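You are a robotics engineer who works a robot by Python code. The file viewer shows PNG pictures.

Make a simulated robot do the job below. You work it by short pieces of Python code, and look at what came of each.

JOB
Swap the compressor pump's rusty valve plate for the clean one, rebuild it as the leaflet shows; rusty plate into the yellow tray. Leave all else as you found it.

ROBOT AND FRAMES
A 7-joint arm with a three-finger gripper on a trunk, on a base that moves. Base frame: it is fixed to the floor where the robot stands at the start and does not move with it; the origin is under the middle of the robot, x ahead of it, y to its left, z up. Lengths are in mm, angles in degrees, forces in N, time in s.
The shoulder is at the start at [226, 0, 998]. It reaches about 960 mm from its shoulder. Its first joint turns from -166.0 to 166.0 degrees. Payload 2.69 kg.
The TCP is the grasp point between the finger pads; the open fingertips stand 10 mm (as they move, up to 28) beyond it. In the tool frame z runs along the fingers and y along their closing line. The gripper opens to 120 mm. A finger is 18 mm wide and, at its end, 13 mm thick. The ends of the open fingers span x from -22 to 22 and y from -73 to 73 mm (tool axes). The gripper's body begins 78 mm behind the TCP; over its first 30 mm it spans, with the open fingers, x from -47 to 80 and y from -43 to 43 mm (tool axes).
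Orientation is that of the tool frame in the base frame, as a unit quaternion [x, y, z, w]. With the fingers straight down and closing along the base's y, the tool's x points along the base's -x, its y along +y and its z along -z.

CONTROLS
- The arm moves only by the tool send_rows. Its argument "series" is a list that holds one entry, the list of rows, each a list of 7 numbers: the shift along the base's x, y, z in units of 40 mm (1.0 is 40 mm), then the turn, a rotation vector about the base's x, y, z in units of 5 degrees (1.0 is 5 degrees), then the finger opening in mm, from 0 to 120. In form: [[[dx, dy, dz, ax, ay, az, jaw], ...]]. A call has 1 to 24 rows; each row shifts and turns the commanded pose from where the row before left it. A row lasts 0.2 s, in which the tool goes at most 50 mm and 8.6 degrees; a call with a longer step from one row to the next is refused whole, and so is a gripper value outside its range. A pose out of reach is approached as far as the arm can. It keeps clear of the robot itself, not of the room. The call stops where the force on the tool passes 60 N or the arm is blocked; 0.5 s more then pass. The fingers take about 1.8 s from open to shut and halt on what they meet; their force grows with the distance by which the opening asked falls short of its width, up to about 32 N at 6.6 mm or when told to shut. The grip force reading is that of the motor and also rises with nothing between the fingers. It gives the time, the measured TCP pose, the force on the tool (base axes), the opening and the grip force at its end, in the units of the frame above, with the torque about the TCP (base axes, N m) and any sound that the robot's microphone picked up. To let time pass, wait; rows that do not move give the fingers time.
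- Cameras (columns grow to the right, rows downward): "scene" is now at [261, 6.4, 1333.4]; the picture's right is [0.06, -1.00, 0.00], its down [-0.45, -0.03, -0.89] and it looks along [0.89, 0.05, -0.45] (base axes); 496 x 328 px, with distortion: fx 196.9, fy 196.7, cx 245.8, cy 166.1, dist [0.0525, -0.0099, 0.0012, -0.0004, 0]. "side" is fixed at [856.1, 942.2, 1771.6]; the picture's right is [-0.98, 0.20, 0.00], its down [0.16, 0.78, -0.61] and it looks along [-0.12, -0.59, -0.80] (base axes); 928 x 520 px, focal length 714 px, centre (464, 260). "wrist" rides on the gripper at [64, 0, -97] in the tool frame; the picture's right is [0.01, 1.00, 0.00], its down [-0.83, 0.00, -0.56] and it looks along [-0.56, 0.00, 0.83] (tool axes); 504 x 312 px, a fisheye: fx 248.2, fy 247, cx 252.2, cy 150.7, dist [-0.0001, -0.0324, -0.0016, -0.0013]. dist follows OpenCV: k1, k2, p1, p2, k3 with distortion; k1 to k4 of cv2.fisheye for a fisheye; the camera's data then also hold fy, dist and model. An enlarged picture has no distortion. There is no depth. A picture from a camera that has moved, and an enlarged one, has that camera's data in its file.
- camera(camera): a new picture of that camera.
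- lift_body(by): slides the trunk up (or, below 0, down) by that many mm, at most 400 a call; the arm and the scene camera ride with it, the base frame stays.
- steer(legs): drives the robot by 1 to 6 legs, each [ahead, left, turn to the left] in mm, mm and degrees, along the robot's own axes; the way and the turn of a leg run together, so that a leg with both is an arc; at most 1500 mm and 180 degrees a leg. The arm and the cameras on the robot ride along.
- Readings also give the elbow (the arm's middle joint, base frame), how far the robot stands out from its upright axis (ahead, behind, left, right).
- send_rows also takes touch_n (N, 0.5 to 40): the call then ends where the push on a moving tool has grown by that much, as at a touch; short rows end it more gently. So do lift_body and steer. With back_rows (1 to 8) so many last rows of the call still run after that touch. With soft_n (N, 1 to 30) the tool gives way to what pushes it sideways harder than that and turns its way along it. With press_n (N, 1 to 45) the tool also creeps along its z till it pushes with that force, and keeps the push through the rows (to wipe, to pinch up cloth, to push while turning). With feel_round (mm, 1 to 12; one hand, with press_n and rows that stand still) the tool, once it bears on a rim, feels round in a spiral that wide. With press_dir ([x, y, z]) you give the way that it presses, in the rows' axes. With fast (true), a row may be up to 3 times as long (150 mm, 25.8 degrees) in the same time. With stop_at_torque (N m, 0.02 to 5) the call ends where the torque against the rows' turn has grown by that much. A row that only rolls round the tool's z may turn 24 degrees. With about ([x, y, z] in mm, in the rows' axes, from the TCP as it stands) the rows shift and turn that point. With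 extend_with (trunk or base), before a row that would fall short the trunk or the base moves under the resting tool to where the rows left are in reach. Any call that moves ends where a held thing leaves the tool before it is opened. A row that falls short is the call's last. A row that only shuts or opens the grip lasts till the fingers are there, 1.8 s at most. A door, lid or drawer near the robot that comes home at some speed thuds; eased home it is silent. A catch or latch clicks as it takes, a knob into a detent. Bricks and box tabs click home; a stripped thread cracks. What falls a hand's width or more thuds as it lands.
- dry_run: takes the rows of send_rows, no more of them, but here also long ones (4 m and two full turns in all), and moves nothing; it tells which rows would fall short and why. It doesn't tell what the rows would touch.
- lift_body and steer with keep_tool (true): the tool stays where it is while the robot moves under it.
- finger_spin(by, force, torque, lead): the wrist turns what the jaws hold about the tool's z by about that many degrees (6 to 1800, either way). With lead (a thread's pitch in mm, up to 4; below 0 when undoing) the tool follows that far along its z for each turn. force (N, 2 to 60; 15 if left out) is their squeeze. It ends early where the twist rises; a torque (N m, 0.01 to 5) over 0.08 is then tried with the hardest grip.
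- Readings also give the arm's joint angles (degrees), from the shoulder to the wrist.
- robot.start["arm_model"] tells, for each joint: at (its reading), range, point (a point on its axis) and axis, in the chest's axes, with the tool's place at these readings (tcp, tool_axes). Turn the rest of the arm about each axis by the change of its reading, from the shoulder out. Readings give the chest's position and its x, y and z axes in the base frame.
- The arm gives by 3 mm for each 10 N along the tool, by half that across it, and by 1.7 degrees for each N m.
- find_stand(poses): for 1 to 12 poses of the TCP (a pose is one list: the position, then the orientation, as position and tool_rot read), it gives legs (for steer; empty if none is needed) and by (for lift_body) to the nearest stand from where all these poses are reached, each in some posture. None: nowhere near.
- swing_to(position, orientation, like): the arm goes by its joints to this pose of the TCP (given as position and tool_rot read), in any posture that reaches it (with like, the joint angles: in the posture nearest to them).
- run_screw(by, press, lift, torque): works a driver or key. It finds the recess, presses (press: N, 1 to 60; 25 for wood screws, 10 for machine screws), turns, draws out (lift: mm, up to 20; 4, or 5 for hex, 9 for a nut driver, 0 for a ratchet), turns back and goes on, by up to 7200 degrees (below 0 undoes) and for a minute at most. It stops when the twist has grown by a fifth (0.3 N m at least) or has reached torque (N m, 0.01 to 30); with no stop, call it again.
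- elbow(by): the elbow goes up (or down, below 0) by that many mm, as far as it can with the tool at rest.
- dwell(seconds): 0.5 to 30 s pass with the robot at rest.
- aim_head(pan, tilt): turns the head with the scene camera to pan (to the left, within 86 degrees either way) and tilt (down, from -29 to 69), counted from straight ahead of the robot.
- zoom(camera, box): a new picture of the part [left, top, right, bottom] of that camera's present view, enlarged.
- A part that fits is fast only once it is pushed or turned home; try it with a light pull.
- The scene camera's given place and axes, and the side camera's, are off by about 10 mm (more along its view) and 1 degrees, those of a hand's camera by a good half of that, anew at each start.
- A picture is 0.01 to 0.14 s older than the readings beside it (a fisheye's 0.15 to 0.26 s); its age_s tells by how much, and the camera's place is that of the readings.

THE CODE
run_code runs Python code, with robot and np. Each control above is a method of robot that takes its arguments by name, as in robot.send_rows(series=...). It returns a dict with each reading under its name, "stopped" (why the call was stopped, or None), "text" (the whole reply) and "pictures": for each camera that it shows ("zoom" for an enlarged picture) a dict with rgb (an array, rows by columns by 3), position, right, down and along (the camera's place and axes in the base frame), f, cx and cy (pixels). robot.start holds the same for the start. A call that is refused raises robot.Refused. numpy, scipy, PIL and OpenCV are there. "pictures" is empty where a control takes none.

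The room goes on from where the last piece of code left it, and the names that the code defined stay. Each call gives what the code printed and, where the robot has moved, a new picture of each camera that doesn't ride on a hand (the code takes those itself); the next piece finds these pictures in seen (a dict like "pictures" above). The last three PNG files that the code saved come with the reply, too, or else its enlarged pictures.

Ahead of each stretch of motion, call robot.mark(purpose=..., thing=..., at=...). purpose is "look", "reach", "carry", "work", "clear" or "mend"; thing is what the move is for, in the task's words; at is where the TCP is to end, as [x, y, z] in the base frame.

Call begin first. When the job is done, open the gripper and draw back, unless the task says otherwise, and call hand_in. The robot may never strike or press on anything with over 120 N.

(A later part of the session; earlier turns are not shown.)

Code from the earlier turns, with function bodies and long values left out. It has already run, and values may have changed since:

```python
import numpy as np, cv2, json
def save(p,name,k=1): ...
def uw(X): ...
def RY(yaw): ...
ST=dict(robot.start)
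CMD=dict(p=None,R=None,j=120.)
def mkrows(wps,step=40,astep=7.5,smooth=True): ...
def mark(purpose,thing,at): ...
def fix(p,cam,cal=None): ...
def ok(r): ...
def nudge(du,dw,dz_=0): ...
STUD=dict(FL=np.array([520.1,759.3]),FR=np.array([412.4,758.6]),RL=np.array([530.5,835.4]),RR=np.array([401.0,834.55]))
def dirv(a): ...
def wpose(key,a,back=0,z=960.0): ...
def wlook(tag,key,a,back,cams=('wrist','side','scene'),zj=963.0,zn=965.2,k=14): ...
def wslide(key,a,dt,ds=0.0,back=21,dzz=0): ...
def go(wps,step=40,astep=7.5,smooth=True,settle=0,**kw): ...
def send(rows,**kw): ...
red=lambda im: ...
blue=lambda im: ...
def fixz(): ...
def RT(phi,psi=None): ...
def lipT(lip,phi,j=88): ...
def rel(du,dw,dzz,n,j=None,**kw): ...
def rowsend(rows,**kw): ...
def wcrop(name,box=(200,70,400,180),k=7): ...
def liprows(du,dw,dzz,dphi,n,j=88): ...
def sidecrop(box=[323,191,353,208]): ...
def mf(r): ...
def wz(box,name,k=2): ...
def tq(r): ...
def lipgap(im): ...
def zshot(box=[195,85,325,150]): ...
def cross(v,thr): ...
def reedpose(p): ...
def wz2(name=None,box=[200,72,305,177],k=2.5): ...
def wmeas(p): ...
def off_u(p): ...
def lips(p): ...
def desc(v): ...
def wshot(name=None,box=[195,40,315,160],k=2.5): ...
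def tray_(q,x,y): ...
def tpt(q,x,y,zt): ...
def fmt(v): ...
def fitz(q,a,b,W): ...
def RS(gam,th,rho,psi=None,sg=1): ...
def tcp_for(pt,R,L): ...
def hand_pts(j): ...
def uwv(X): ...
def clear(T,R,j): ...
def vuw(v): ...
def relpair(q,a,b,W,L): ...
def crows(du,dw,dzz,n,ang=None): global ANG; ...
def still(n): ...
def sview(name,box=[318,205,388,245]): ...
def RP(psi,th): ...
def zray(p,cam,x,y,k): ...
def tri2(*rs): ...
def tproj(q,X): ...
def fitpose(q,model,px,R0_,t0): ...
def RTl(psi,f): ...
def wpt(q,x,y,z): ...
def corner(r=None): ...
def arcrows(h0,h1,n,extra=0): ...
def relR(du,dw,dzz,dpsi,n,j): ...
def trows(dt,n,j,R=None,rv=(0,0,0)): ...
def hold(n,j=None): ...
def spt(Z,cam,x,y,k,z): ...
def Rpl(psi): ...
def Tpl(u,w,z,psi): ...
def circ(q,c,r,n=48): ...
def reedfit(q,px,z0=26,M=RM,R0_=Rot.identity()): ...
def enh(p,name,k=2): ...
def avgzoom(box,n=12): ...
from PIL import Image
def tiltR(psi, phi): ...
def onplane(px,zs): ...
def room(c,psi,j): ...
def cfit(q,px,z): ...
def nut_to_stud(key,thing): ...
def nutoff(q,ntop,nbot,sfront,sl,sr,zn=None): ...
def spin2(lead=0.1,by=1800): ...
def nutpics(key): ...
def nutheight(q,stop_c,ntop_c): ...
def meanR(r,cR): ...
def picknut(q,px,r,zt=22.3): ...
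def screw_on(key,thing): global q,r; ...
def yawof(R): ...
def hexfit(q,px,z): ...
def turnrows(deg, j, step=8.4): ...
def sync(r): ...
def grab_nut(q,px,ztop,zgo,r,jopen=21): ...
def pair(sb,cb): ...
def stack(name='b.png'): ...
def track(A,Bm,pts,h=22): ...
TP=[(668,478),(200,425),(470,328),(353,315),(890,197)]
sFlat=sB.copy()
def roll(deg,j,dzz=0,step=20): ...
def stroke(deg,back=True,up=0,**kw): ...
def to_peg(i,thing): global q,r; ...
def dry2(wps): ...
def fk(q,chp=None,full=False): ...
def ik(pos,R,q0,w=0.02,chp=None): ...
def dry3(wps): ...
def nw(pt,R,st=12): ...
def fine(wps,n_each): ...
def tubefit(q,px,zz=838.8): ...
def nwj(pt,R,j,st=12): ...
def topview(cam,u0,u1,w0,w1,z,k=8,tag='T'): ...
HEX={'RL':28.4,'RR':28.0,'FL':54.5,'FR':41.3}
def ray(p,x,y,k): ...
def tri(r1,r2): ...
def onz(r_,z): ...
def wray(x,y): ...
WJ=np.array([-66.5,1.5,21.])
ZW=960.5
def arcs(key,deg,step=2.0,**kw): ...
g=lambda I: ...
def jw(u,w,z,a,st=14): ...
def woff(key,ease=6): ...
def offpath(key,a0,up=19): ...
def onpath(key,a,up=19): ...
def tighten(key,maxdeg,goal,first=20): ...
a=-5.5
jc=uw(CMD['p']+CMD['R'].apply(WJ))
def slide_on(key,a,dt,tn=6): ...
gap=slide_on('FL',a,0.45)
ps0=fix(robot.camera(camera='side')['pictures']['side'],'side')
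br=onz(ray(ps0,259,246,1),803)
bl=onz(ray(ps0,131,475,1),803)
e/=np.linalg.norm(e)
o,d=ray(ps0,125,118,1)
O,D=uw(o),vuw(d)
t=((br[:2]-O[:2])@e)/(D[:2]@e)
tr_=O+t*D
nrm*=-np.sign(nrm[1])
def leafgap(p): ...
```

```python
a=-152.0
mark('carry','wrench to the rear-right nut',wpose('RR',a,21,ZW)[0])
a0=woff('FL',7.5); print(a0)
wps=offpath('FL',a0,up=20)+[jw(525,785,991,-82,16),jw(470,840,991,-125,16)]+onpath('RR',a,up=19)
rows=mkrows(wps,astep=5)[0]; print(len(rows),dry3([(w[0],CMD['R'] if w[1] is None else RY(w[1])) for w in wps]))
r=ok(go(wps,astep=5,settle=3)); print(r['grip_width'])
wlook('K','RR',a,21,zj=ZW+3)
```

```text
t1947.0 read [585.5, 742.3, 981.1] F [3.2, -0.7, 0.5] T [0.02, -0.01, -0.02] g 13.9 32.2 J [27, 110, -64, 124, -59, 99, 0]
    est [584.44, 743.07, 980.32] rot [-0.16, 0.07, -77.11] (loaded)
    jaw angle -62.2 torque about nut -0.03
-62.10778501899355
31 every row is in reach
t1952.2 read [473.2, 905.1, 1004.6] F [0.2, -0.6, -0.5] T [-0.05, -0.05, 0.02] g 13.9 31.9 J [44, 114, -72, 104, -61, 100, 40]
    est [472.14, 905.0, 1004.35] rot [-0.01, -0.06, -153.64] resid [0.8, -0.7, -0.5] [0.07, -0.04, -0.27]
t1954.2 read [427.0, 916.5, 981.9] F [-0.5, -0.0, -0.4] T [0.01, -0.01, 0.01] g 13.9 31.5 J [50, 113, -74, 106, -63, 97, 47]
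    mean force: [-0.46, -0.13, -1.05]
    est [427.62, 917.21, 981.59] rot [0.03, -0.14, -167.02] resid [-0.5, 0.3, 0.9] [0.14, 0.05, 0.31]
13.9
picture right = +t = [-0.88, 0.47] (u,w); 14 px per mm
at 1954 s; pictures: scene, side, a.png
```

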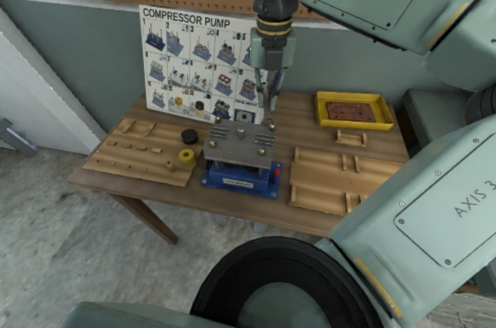

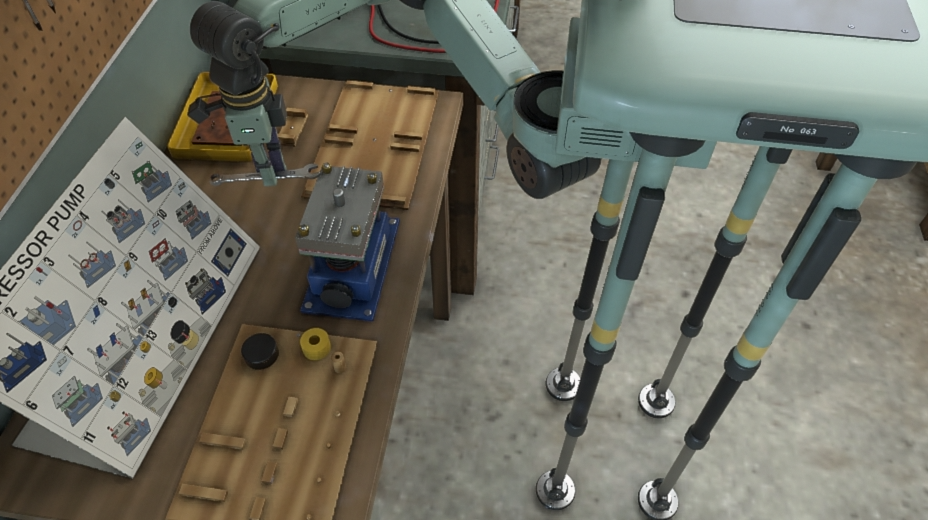

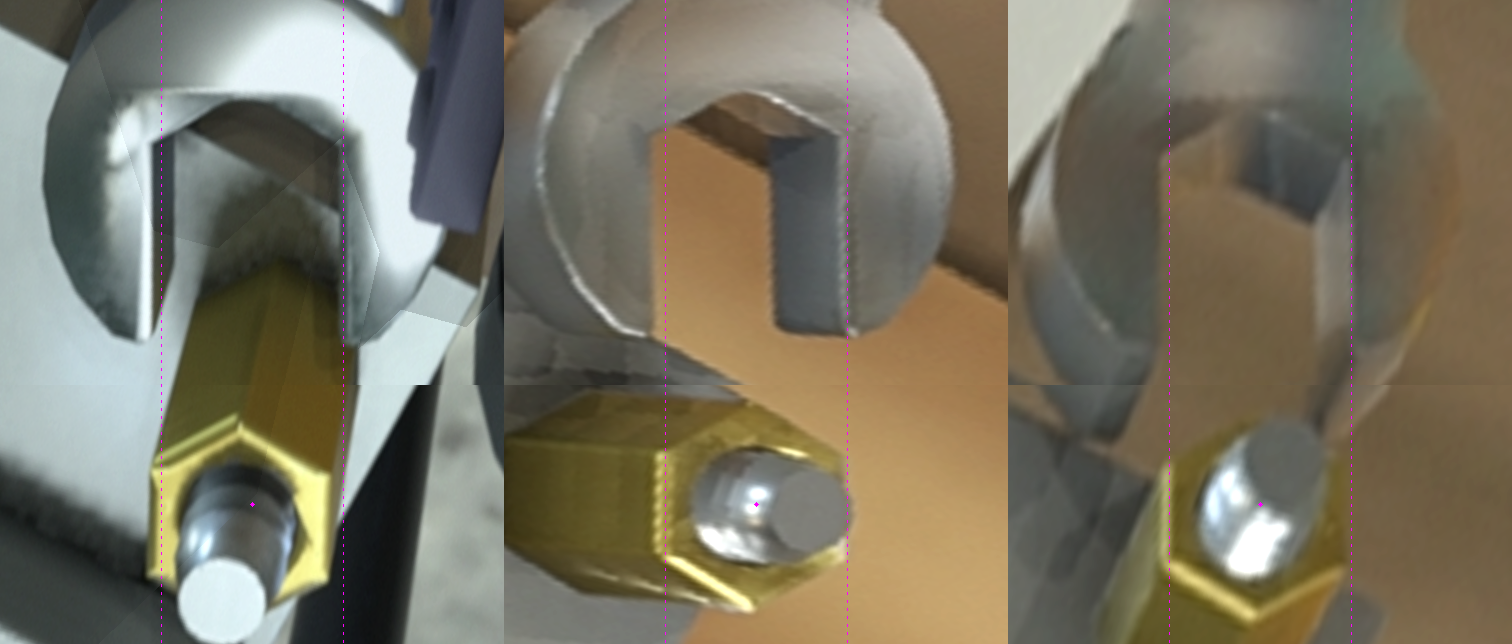

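```python
mark('work','rear-right nut, tightened with the wrench',wpose('RR',a-60,0,ZW)[0])
e=0.25*dirv(a+90)-0.6*dirv(a); nudge(e[0],e[1])
tp,psi=wpose('RR',a,16.5,ZW); ok(go([(tp,None,0)],step=3,smooth=False))
d=dirv(a); r=send(rel(d[0]*16.7,d[1]*16.7,0,7,0),touch_n=6)
jc=uw(CMD['p']+CMD['R'].apply(WJ)); gap=(STUD['RR']-jc[:2])@d; print('short of the nut by',gap.round(2))
if gap<1.6: print(tighten('RR',80,1.0))
else: wlook('K','RR',a,0)
```

```text
t1955.1 read [425.5, 913.2, 981.4] F [-0.4, 0.3, -0.6] T [0.01, -0.0, 0.0] g 13.9 31.9 J [50, 113, -74, 107, -62, 97, 48]
    est [424.87, 913.7, 981.56] rot [0.1, -0.17, -166.98] resid [-0.7, 0.3, 0.1] [0.1, 0.16, 0.15]
t1956.4 read [423.1, 908.7, 981.1] F [1.2, 0.8, -1.0] T [-0.01, 0.04, -0.06] g 13.9 31.5 J [51, 113, -73, 108, -62, 97, 48]
    stopped in row 4: the force on the tool changed by as much as was asked; the commanded pose now lies on the row's line, as far along as the tool got
    est [422.32, 908.83, 981.58] rot [0.23, -0.13, -167.05] resid [5.4, 9.8, 0.1] [-0.08, 0.43, -0.28]
short of the nut by 10.97
picture right = +t = [-0.88, 0.47] (u,w); 14 px per mm
at 1956 s; pictures: scene, side, a.png
```

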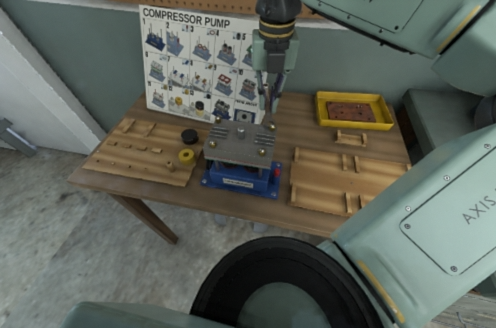

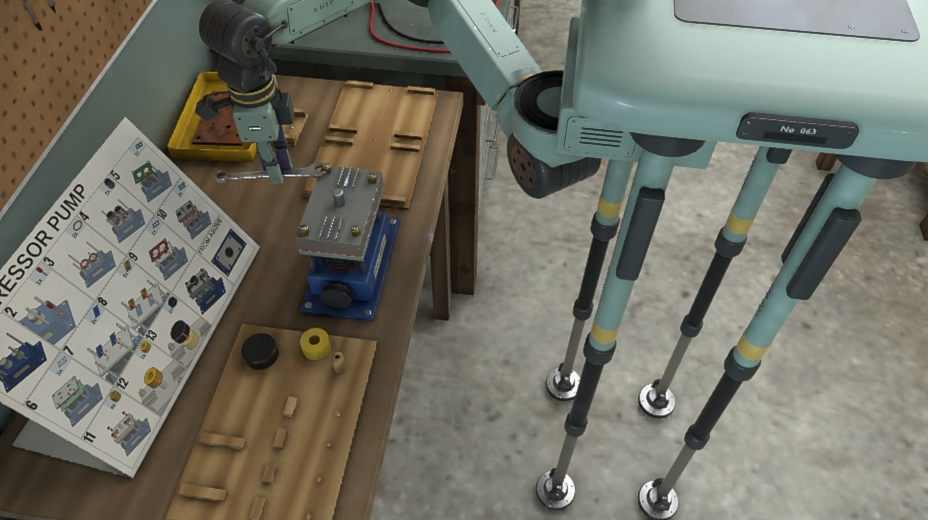

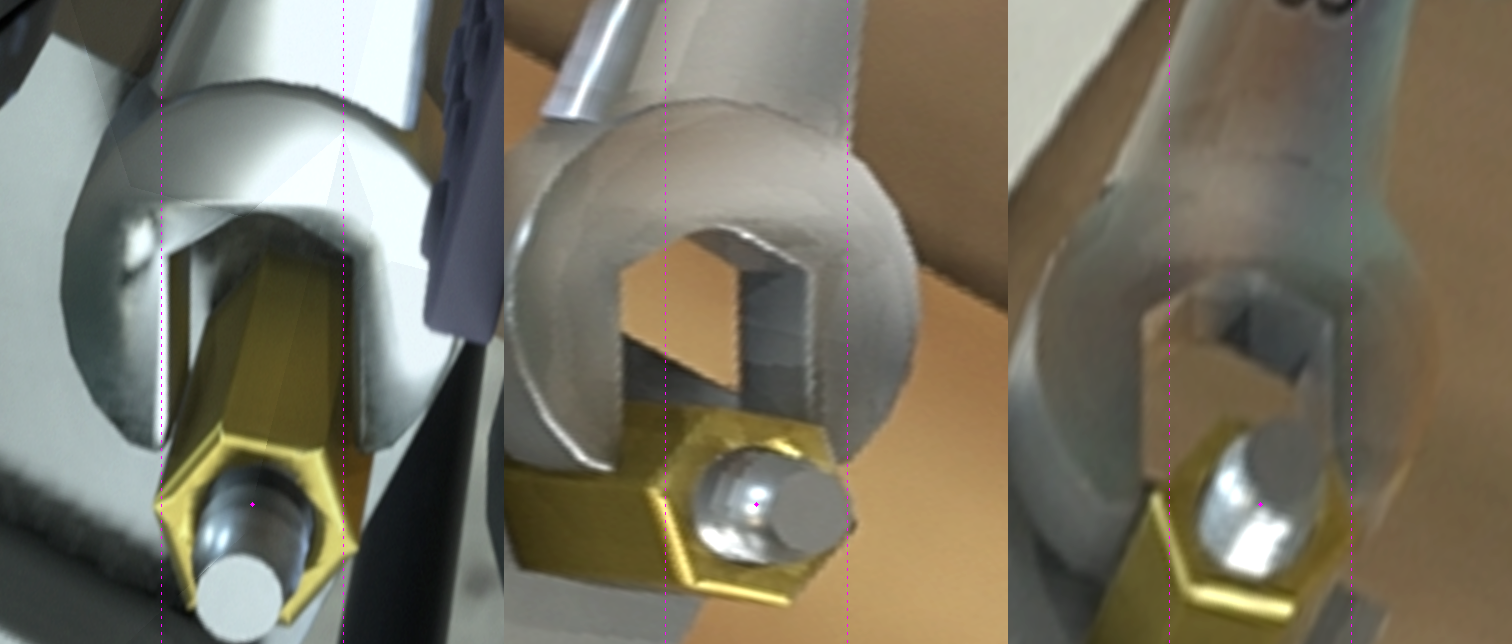

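```python
a=-131.3
mark('mend','wrench onto the rear-right nut, which turned',wpose('RR',a,0,ZW)[0])
c1=STUD['RR']-17*dirv(-150); c2=STUD['RR']-17*dirv(a)
r=ok(go([jw(*c1,ZW,-150,4),jw(*c2,ZW,a,8)],astep=5,settle=3))
wlook('K','RR',a,17,zj=ZW+2.6)
```

```text
t1958.8 read [452.0, 901.3, 982.4] F [0.9, 0.0, -1.3] T [-0.03, -0.01, 0.0] g 13.9 31.7 J [47, 112, -72, 108, -64, 99, 33]
    mean force: [0.06, -0.12, -0.54]
    est [451.62, 900.27, 982.25] rot [-0.03, -0.0, -146.27] resid [-0.7, 0.1, 1.9] [-0.02, -0.13, 0.14]
picture right = +t = [-0.66, 0.75] (u,w); 14 px per mm
at 1959 s; pictures: scene, side, a.png
```

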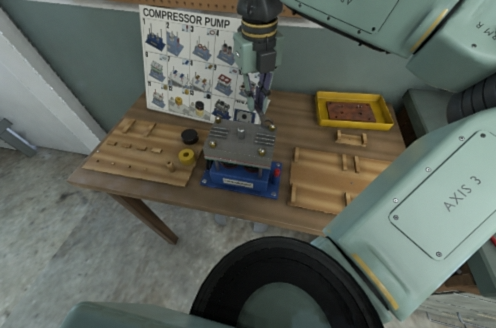

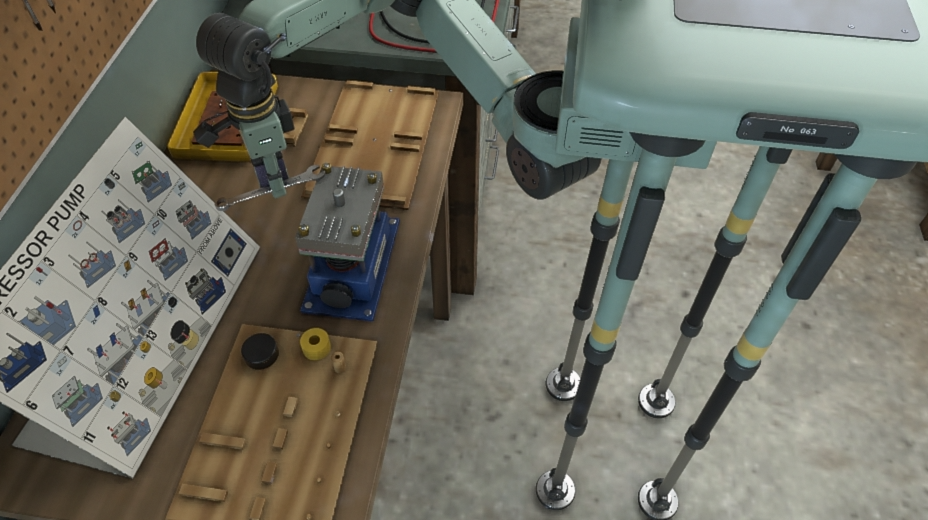

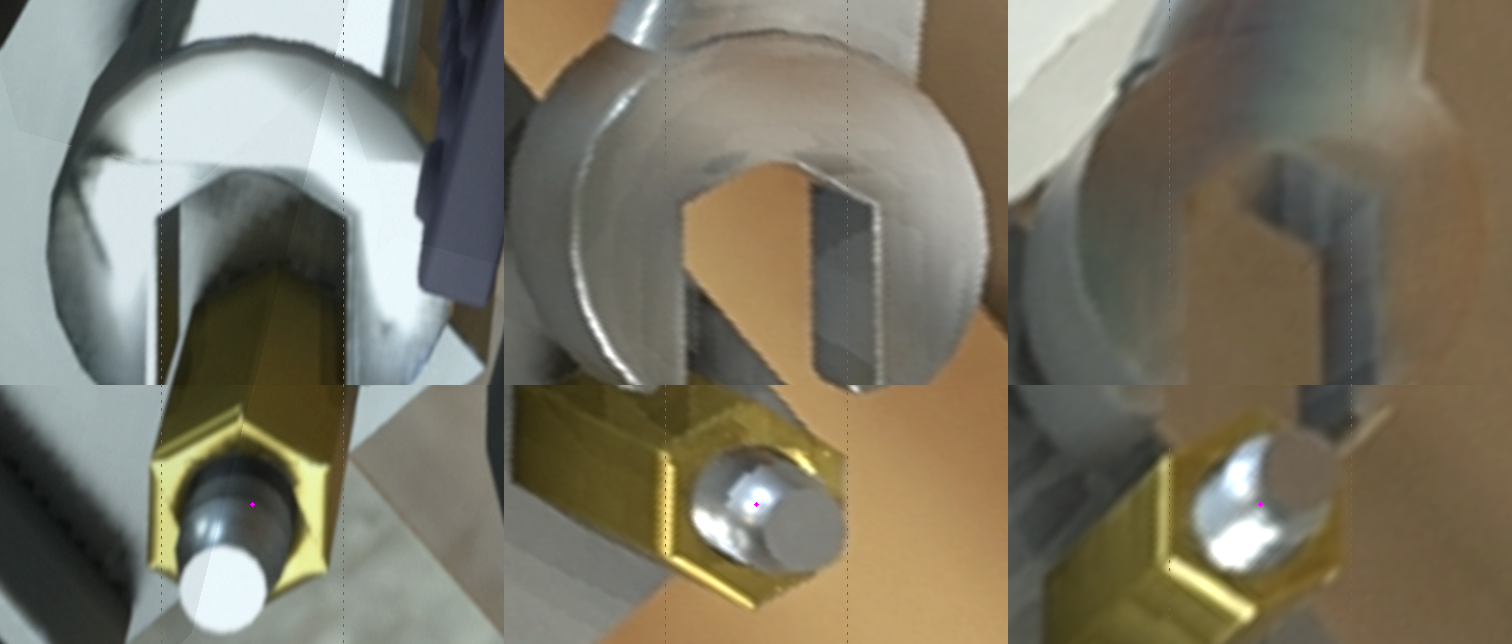

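```python
d=dirv(a); t=dirv(a+90); e=-1.05*t+1.8*d
r=send(rel(e[0],e[1],-0.8,2,0)+hold(2,0))
wlook('K','RR',a,16,zj=ZW+2.8)
```

```text
t1959.7 read [451.3, 898.7, 981.7] F [-0.0, -0.6, -0.3] T [-0.01, -0.02, 0.02] g 13.9 32.2 J [47, 112, -72, 109, -64, 99, 33]
    mean force: [-0.43, 0.11, -0.94]
    est [450.89, 898.35, 981.54] rot [-0.06, 0.0, -146.26] resid [-0.2, 0.2, 0.3] [-0.07, -0.11, 0.06]
picture right = +t = [-0.66, 0.75] (u,w); 14 px per mm
at 1960 s; pictures: scene, side, a.png
```

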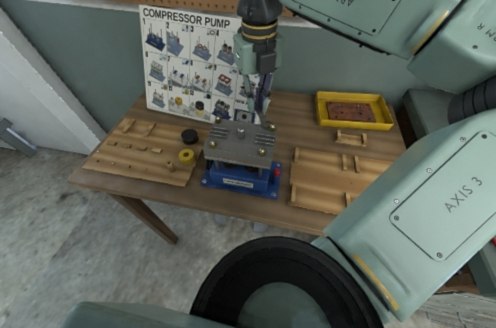

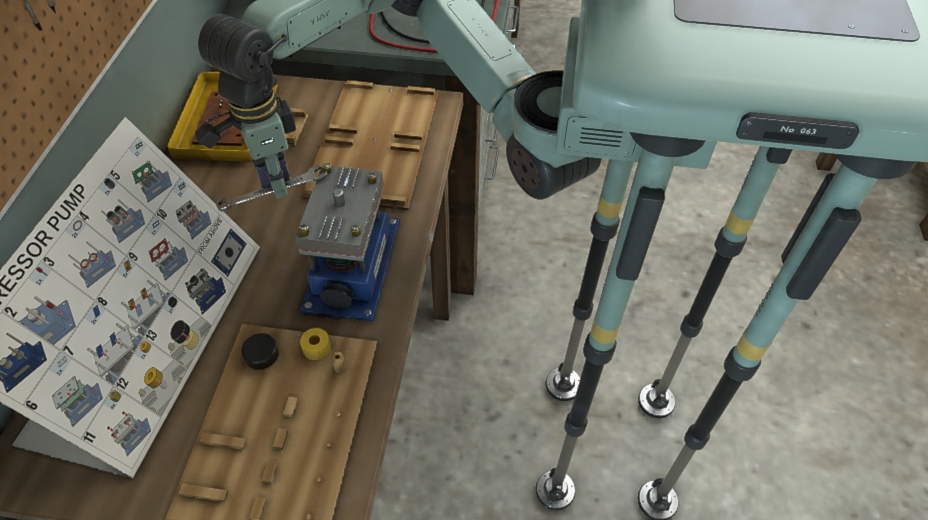

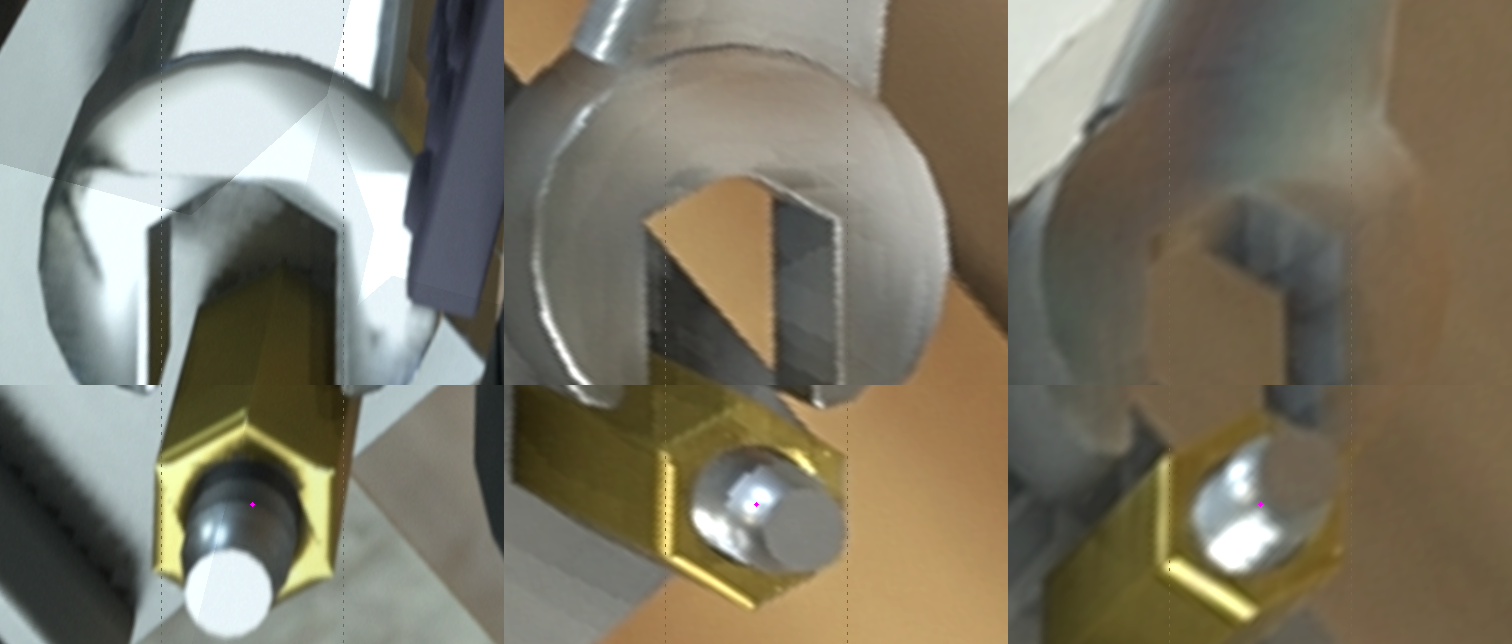

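```python
mark('work','rear-right nut, tightened with the wrench',wpose('RR',a-80,0,ZW)[0])
e=0.3*t+1.5*d; r=send(rel(e[0],e[1],0,1,0)+rel(d[0]*14.5,d[1]*14.5,0,7,0),touch_n=6)
jc=uw(CMD['p']+CMD['R'].apply(WJ)); gap=(STUD['RR']-jc[:2])@d; print('short of the nut by',gap.round(2))
if gap<1.6: print(tighten('RR',116,1.0,first=24))
else: wlook('K','RR',a,0)
```

```text
t1961.6 read [439.7, 888.2, 980.4] F [-0.4, 0.6, -0.4] T [-0.07, -0.01, 0.03] g 13.9 31.7 J [50, 111, -71, 111, -63, 99, 33]
    est [438.88, 888.04, 981.32] rot [-0.08, 0.03, -146.26] resid [0.6, 0.1, -0.6] [-0.15, -0.04, 0.05]
short of the nut by -0.88
t1964.0 read [415.0, 899.1, 981.5] F [-0.2, 3.8, 0.6] T [0.03, 0.02, 0.07] g 13.9 31.7 J [54, 114, -73, 110, -62, 96, 51]
    est [413.85, 898.82, 981.32] rot [-0.09, 0.01, -170.26] (loaded)
    jaw angle -155.0 torque about nut 0.00
t1966.4 read [385.8, 898.5, 981.5] F [-2.7, 3.9, -0.4] T [-0.03, 0.02, 0.08] g 13.9 31.8 J [58, 114, -72, 111, -62, 96, 72]
    est [386.59, 898.49, 981.32] rot [0.09, 0.01, 165.74] (loaded)
    jaw angle 180.7 torque about nut -0.03
t1968.6 read [362.0, 887.7, 981.8] F [-2.5, 6.0, -0.7] T [-0.25, 0.03, 0.14] g 13.9 31.9 J [62, 113, -71, 113, -61, 97, 93]
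    est [361.83, 887.1, 981.32] rot [0.08, 0.02, 141.74] (loaded)
    jaw angle 157.1 torque about nut 0.24
t1971.1 read [343.8, 867.8, 980.6] F [-6.8, 4.9, 0.8] T [-0.23, -0.1, 0.48] g 13.9 31.6 J [67, 113, -69, 116, -60, 97, 116]
    est [343.84, 866.63, 981.32] rot [0.07, 0.03, 117.74] (loaded)
    jaw angle 133.3 torque about nut 0.53
t1972.5 read [337.2, 855.9, 981.8] F [-4.6, 5.1, -1.4] T [-0.17, -0.09, 0.39] g 13.9 31.7 J [69, 112, -67, 118, -60, 98, 129]
    est [338.42, 854.05, 981.32] rot [0.06, 0.04, 105.74] (loaded)
    jaw angle 121.5 torque about nut 0.61
t1973.5 read [336.3, 846.2, 981.3] F [-5.2, 5.6, -0.4] T [-0.12, -0.08, 0.46] g 13.9 32.4 J [71, 113, -67, 120, -59, 97, 136]
    est [336.32, 845.15, 981.32] rot [0.06, 0.04, 97.74] (loaded)
    jaw angle 113.6 torque about nut 0.76
(116, np.float64(0.7598806440402057))
at 1974 s; pictures: scene, side
```

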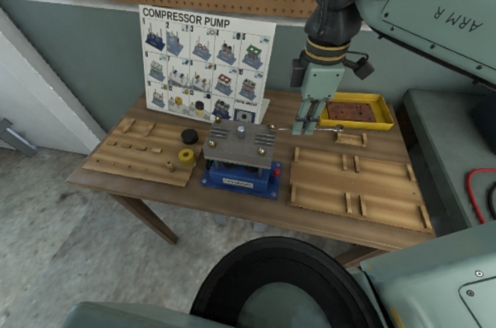

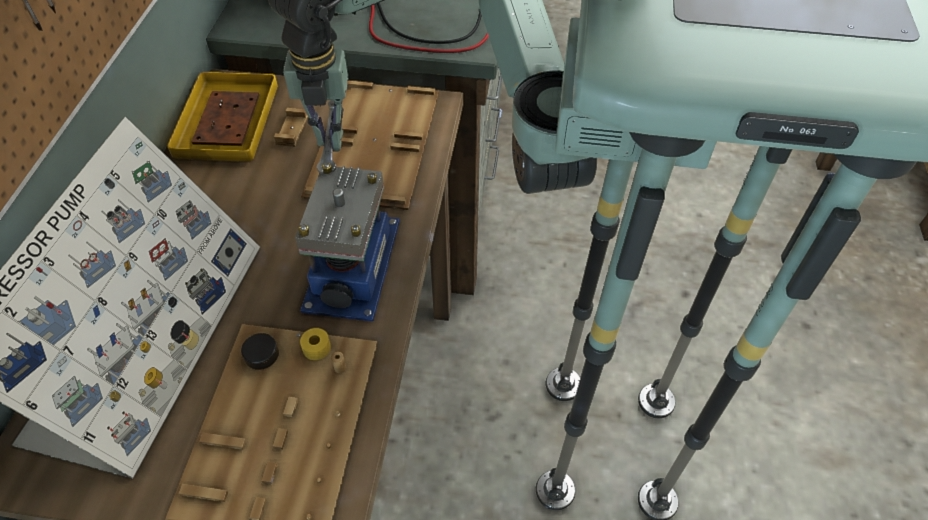

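```python
r,T=arcs('RR',-14,step=2.4)
for i in range(2):
    if T<1.0: r,T=arcs('RR',-6,step=2)
```

```text
t1975.1 read [334.3, 831.5, 980.6] F [-5.5, 7.2, 0.3] T [-0.19, -0.18, 0.45] g 14.4 31.5 J [74, 116, -66, 122, -56, 94, 149]
    est [335.68, 829.18, 981.32] rot [0.05, 0.05, 83.74] (loaded)
    jaw angle 99.8 torque about nut 0.94
t1976.1 read [335.3, 823.0, 981.5] F [-7.7, 7.3, -2.4] T [-0.07, -0.04, 0.41] g 14.4 32.1 J [75, 115, -65, 124, -56, 95, 156]
    est [336.59, 822.39, 981.32] rot [0.04, 0.05, 77.74] (loaded)
    jaw angle 93.6 torque about nut 0.97
t1976.9 read [337.0, 815.7, 980.4] F [-7.3, 6.5, -3.0] T [-0.15, -0.22, 0.58] g 14.4 31.5 J [76, 117, -65, 124, -55, 93, 162]
    est [338.22, 815.72, 981.32] rot [0.04, 0.05, 71.74] (loaded)
    jaw angle 87.8 torque about nut 1.13
at 1977 s; pictures: scene, side
```

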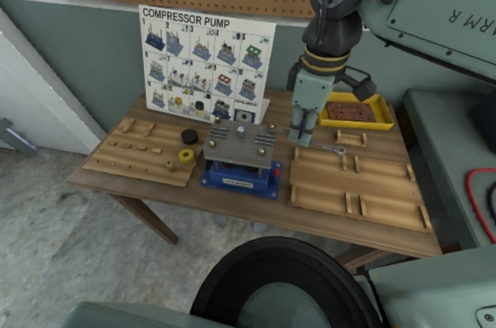

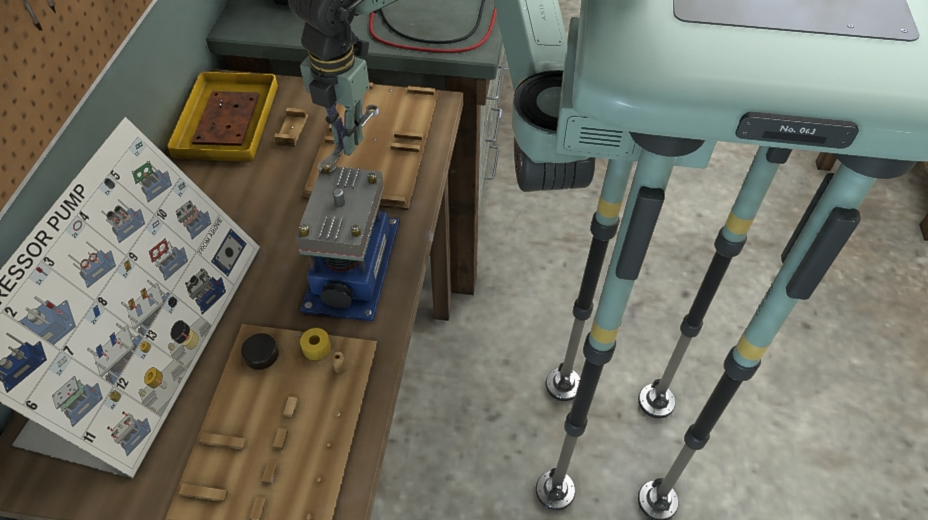

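```python
a=HEX['FR']; print(a)
mark('carry','wrench to the front-right nut, second pass',wpose('FR',a,21,ZW)[0])
a0=woff('RR',8); print(a0,ST['grip_width'])
wps=offpath('RR',a0,up=22)+[((305,810,1012),-255,0,14),((300,780,1012),-170,0,14),((305,745,1012),-80,0,14),((338,695,1006),5,0,14)]+onpath('FR',a,up=14)
print(dry3([(w[0],CMD['R'] if w[1] is None else RY(w[1])) for w in wps]))
r=ok(go(wps,astep=6.5,settle=3)); print(r['grip_width'])
wlook('K','FR',a,21,zj=ZW+3); print(track(sFlat,stack()['rgb'],TP))
```

```text
38.329515756472304
t1978.0 read [335.2, 823.4, 980.7] F [-5.5, -0.6, -1.8] T [0.01, -0.15, -0.03] g 14.2 32.1 J [75, 115, -66, 123, -56, 95, 155]
    est [336.21, 824.64, 981.32] rot [0.05, 0.05, 79.74] (loaded)
    jaw angle 94.5 torque about nut -0.01
94.74380097314764 14.2
every row is in reach
t1982.6 read [302.3, 792.9, 1012.8] F [-0.1, 0.3, 0.0] T [0.02, 0.0, 0.0] g 0.5 25.6 J [80, 108, -56, 125, -56, 103, 88]
    stopped in row 21: the held thing left the tool; the commanded pose is now the measured one
    est [301.97, 792.29, 1013.04] rot [-0.19, -0.69, 146.88] resid [1.3, 8.0, 1.0] [-1.98, 0.51, -30.97]
Traceback (most recent call last):
  File "code420", line 7, in <module>
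    r=ok(go(wps,astep=6.5,settle=3)); print(r['grip_width'])
  File "code26", line 6, in ok
    if r['stopped']: raise Halt(r['stopped'])
                     ^^^^^^^^^^^^^^^^^^^^^^^^
Halt: stopped in row 21: the held thing left the tool; the commanded pose is now the measured one
at 1983 s; pictures: scene, side
```

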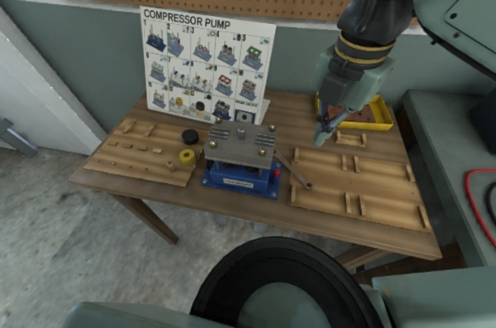

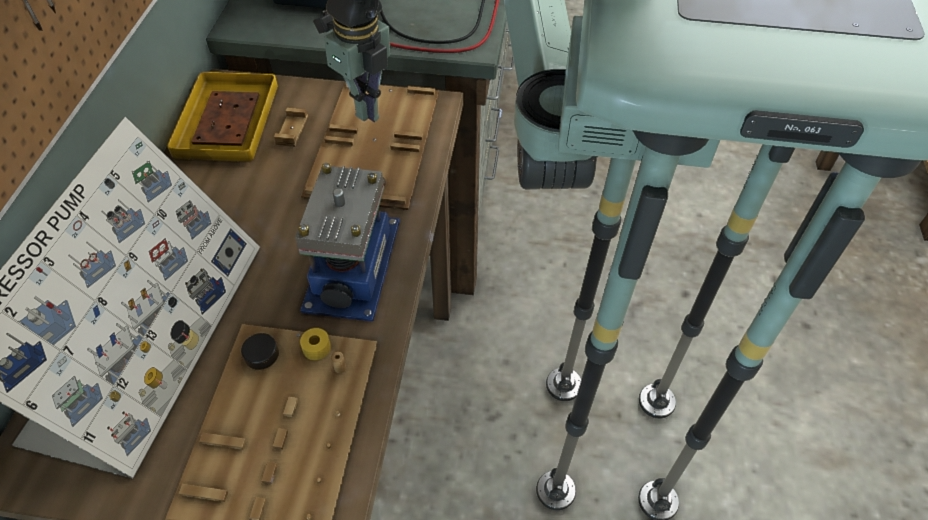

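```python
print(ST['text'] if 'text' in ST else '')
zc0=robot.zoom(camera='scene',box=[255,135,335,205])['pictures']['zoom']; save(zc0,'b.png',2.5); zc_=fix(zc0,'scene')
p=robot.camera(camera='wrist')['pictures']['wrist']; Image.fromarray(p['rgb']).resize((1008,624),Image.BICUBIC).save('c.png')
z=robot.zoom(camera='side',box=[300,130,430,220])['pictures']['zoom']; save(z,'a.png',1.5); zs_=fix(z,'side')
```

```text
time_s: 1982.6
position: [848.0, 30.7, 1012.8]
tool_rot: [0.899, -0.437, 0.018, -0.002]
wrist_force: [0.2, -0.2, 0.0]
torque: [0.01, 0.02, 0.0]
grip_width: 0.5
grip_force: 25.6
joint angles: [79.8, 108.3, -55.9, 125.3, -56.0, 103.4, 88.0]
elbow: [545.8, -146.2, 1138.5]
joints allow a turn about the tool's z of: [20.0, -260.0]
trunk travel left (down, up): [-581.0, 32.0]
robot x, y, heading: [356.3, 266.1, -19.5]
stands out: [614.0, 306.0, 306.0, 397.0]
chest position: [476.4, 221.9, 1005.2]
chest axes: [[0.943, -0.3327, -0.0001], [0.3327, 0.943, 0.0], [0.0001, -0.0001, 1.0]]
head pan, tilt: [13.9, 55.1]
stopped in row 21: the held thing left the tool; the commanded pose is now the measured one
at 1983 s; pictures: b.png, c.png, a.png
```

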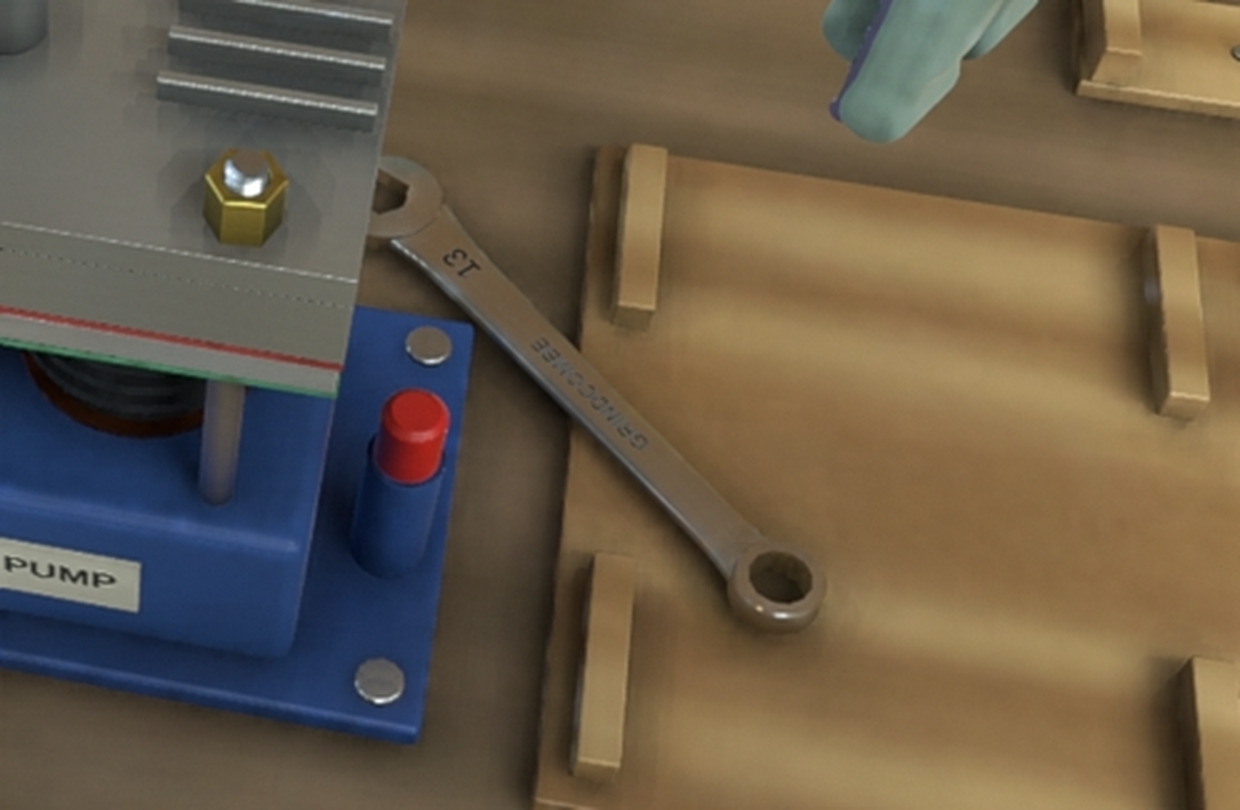

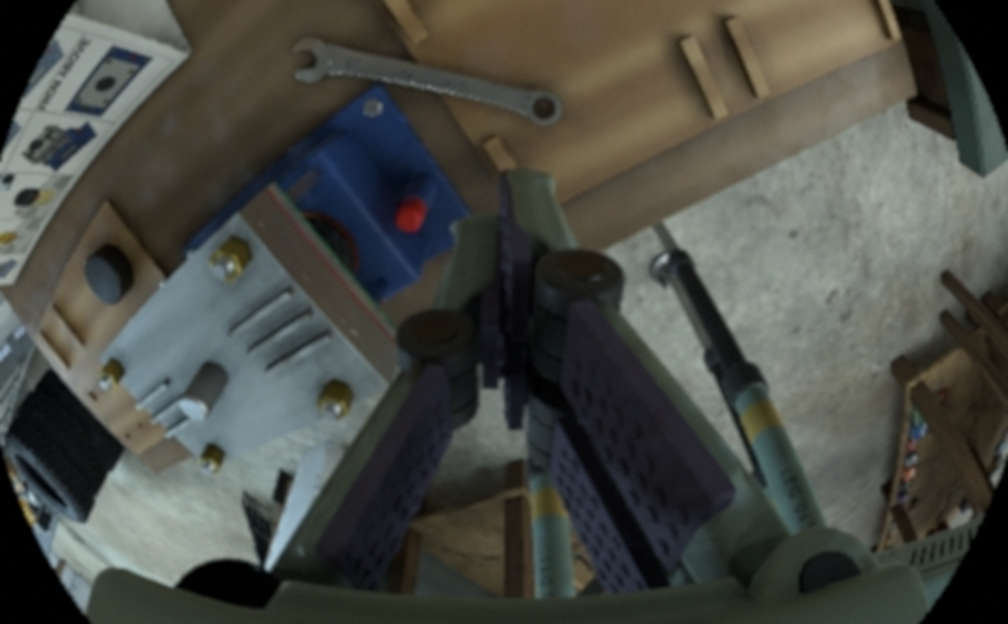

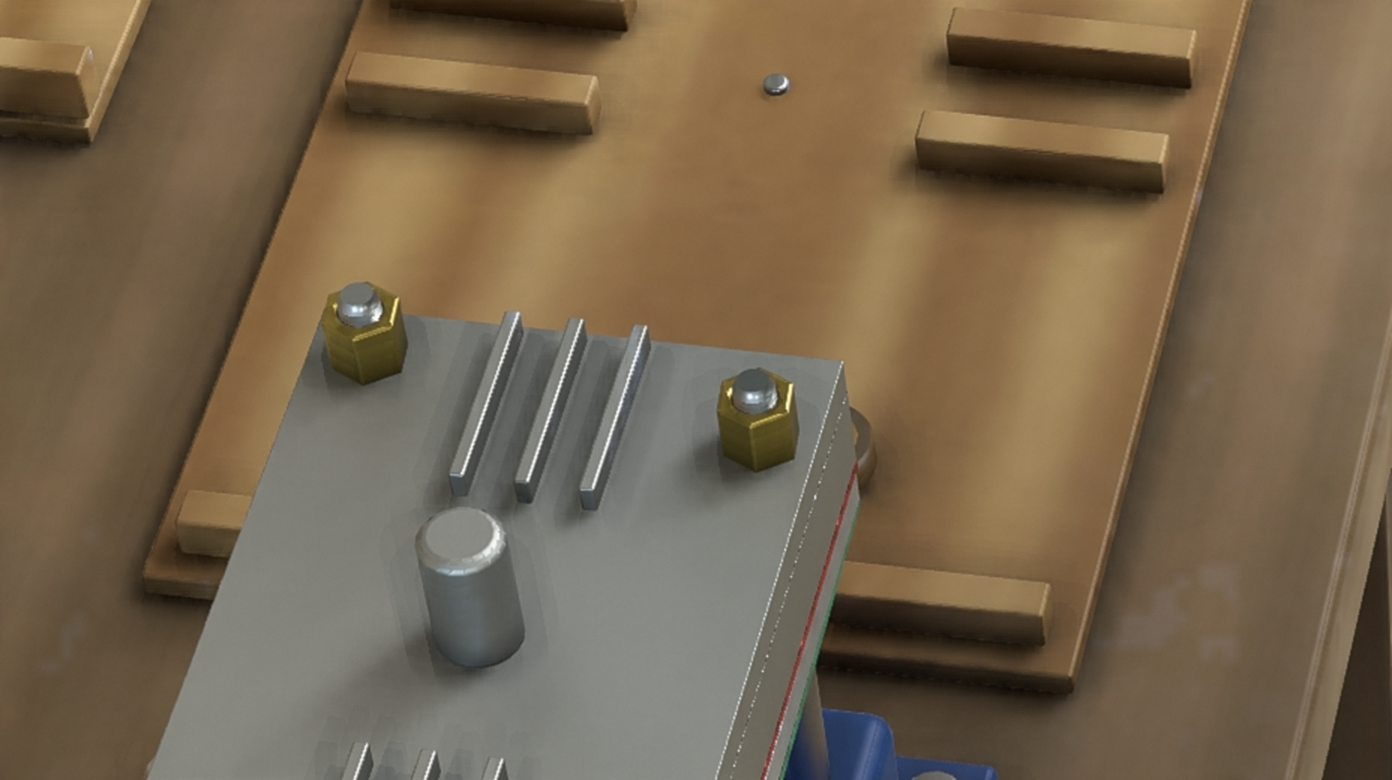

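```python
q=wshot('a.png',[135,0,295,160],2)
print(uw(q['tp']),yawof(q['tR']),(q['tR']*RY(yawof(q['tR'])).inv()).as_rotvec(degrees=True).round(2))
for z in (806,809,812): print(z,[onz(ray(zc_,*p,2.5),z) for p in [(779,578),(640,440),(543,347),(408,192)]])
print('board edge',onz(ray(zc_,580,330,2.5),804.3),onz(ray(zc_,563,510,2.5),804.3),'block',onz(ray(zc_,613,305,2.5),813),onz(ray(zc_,655,310,2.5),813),'block2',onz(ray(zc_,593,554,2.5),813),onz(ray(zc_,633,557,2.5),813),'pump foot',onz(ray(zc_,472,324,2.5),808))
```

```text
[ 301.6  791.7 1013.3] 146.79531941090943 [-0.7 -1.9  0. ]
806 [array([279.7, 793.8, 806. ]), array([314.3, 827. , 806. ]), array([340.2, 850.8, 806. ]), array([379.9, 895.2, 806. ])]
809 [array([280.4, 791.9, 809. ]), array([314.8, 824.9, 809. ]), array([340.5, 848.5, 809. ]), array([380. , 892.6, 809. ])]
812 [array([281.1, 790. , 812. ]), array([315.3, 822.8, 812. ]), array([340.9, 846.3, 812. ]), array([380.1, 890.1, 812. ])]
board edge [331.1 859.4 804.3] [331.3 803.8 804.3] block [324.5 862.3 813. ] [314.  862.8 813. ] block2 [324.5 787.3 813. ] [315.2 788.3 813. ] pump foot [358.9 853.  808. ]
at 1983 s; pictures: a.png
```

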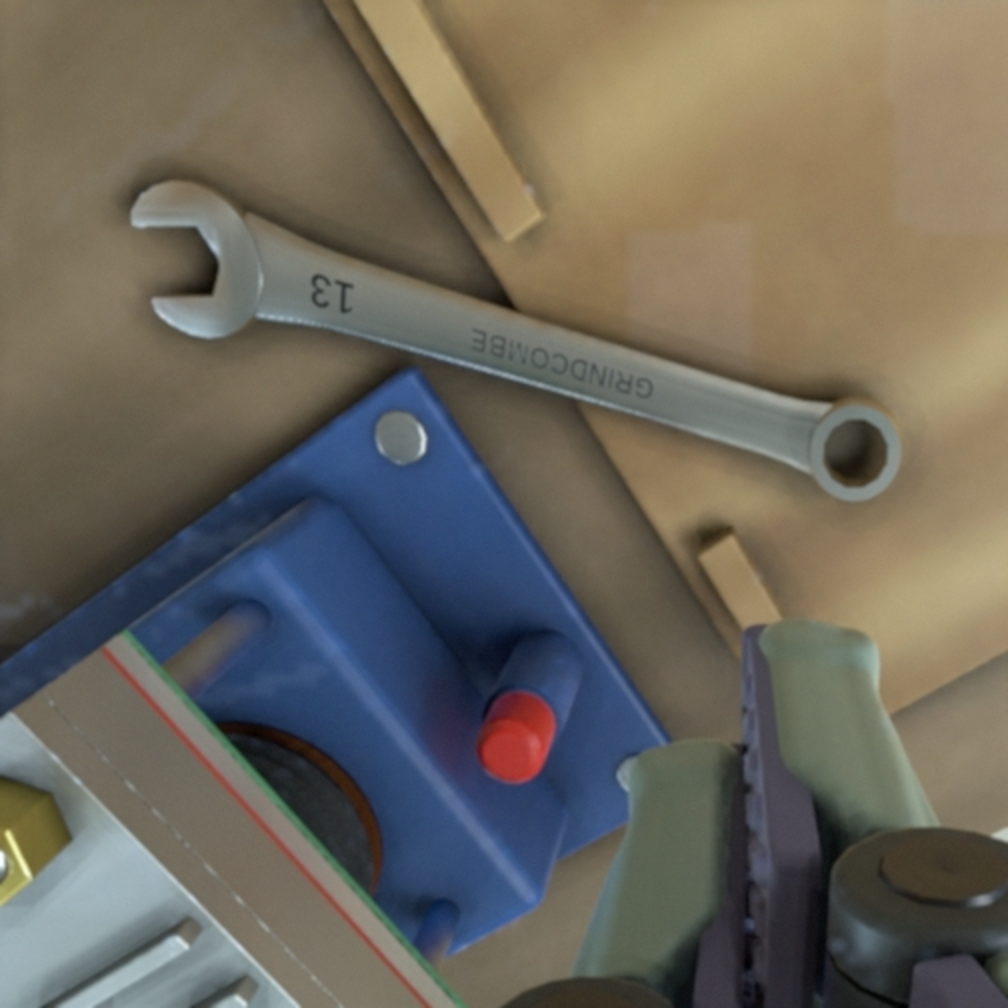

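```python
for nm,w_,c_ in [('ring',(856,452),(779,578)),('G',(643,385),(640,440)),('E',(480,342),(543,347)),('3',(318,290),(455,258)),('throat',(218,267),(410,188)),('block corner',(508,240),(613,305)),('foot',(415,368),(472,324))]:
    print(nm,tri(wray(*w_),ray(zc_,*c_,2.5)))
print([wpt(q,*p,806).round(1) for p in [(196,228),(132,226),(213,295),(153,299)]])
```

```text
ring (array([280.4, 787.1, 815.9]), np.float64(1.7))
G (array([313.5, 823.8, 809.5]), np.float64(1.5))
E (array([339.2, 850.3, 805.8]), np.float64(1.1))
3 (array([364. , 878. , 801.5]), np.float64(1.2))
throat (array([377.8, 892.6, 808.8]), np.float64(2.3))
block corner (array([322. , 862.5, 811. ]), np.float64(2.6))
foot (array([356.6, 854.7, 803.9]), np.float64(2.3))
[array([375.2, 899.6, 806. ]), array([386.5, 907.3, 806. ]), array([381.5, 888.6, 806. ]), array([393.2, 895.2, 806. ])]
at 1983 s; pictures: none, as the robot has not moved
```

```python
JC=np.array([383.,897.5]); dW=dirv(43.1); G=JC-98*dW; print(G)
wps=[((290,795,1005),-140,22,20),((280,800,975),-50,22,20),((295,812,920),30,22,20),((G[0]-2,G[1]-2,880),43.1,22,20),((G[0],G[1],862),43.1,22,10)]
print(dry3([(w[0],RY(w[1])) for w in wps]+[((G[0],G[1],832),RY(43.1))]))
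for ps_ in (43.1,): 
    qq,e1,e2=ik((G[0],G[1],833),RY(ps_),np.array([70,100,-75,120,-70,95,-165.]),w=0.002,chp=np.array(ST['chest position'])); print(qq.round(0),e1,e2)
```

```text
[316.  825.9]
every row is in reach
[  74.   97.  -82.  132.  -79.   91. -165.] 1.5494647645039948e-05 8.377668494346409e-06
at 1983 s; pictures: scene, side
```

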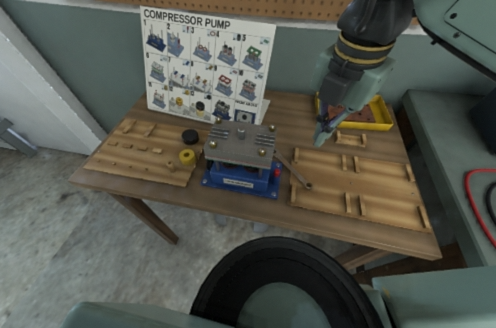

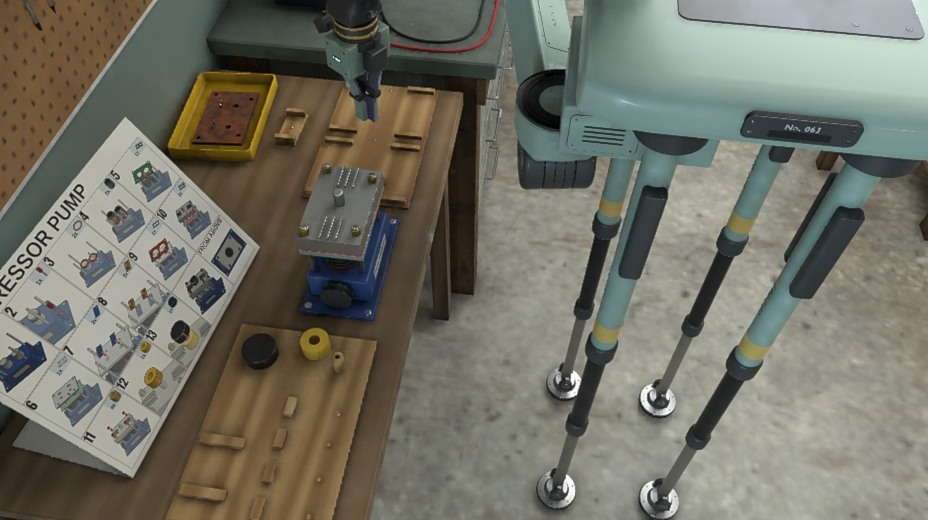

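```python
mark('mend','wrench, fallen on the right board',(G[0],G[1],833.5))
wps=[((290,795,1005),-140,22,20),((280,800,975),-50,22,20),((295,812,920),30,22,20),((G[0]-3,G[1]-3,880),43.1,22,20),((G[0]-1,G[1]-1,866),43.1,22,8)]
r=ok(go(wps,astep=8,settle=3)); print(r['joint angles'],r['robot x, y, heading'])
q=wshot('a.png',[160,10,350,200],2); print(uw(q['tp']))
z=robot.zoom(camera='side',box=[300,70,450,210])['pictures']['zoom']; save(z,'b.png',1.3)
```

```text
t1987.9 read [282.9, 802.5, 970.5] F [-0.1, -0.6, -0.6] T [-0.03, -0.01, 0.0] g 22.1 0.0 J [81, 106, -63, 125, -59, 102, -88]
    est [282.0, 801.66, 969.99] rot [0.36, -0.1, -41.95] resid [0.9, 0.8, 0.8] [1.47, 0.16, 0.22]
t1991.5 read [316.4, 826.3, 866.0] F [-0.6, -0.2, 0.5] T [0.0, 0.0, 0.01] g 22.1 0.1 J [73, 97, -76, 131, -76, 97, -164]
    mean force: [-0.07, -0.16, 0.16]
    est [315.98, 825.89, 866.27] rot [0.36, -0.56, 43.03] resid [0.7, 0.8, -0.3] [0.16, -0.85, -0.36]
[72.8, 97.2, -76.0, 131.1, -75.9, 96.8, -163.7] [356.6, 266.0, -19.5]
[316.1 826.  866.3]
at 1992 s; pictures: scene, side, a.png, b.png
```

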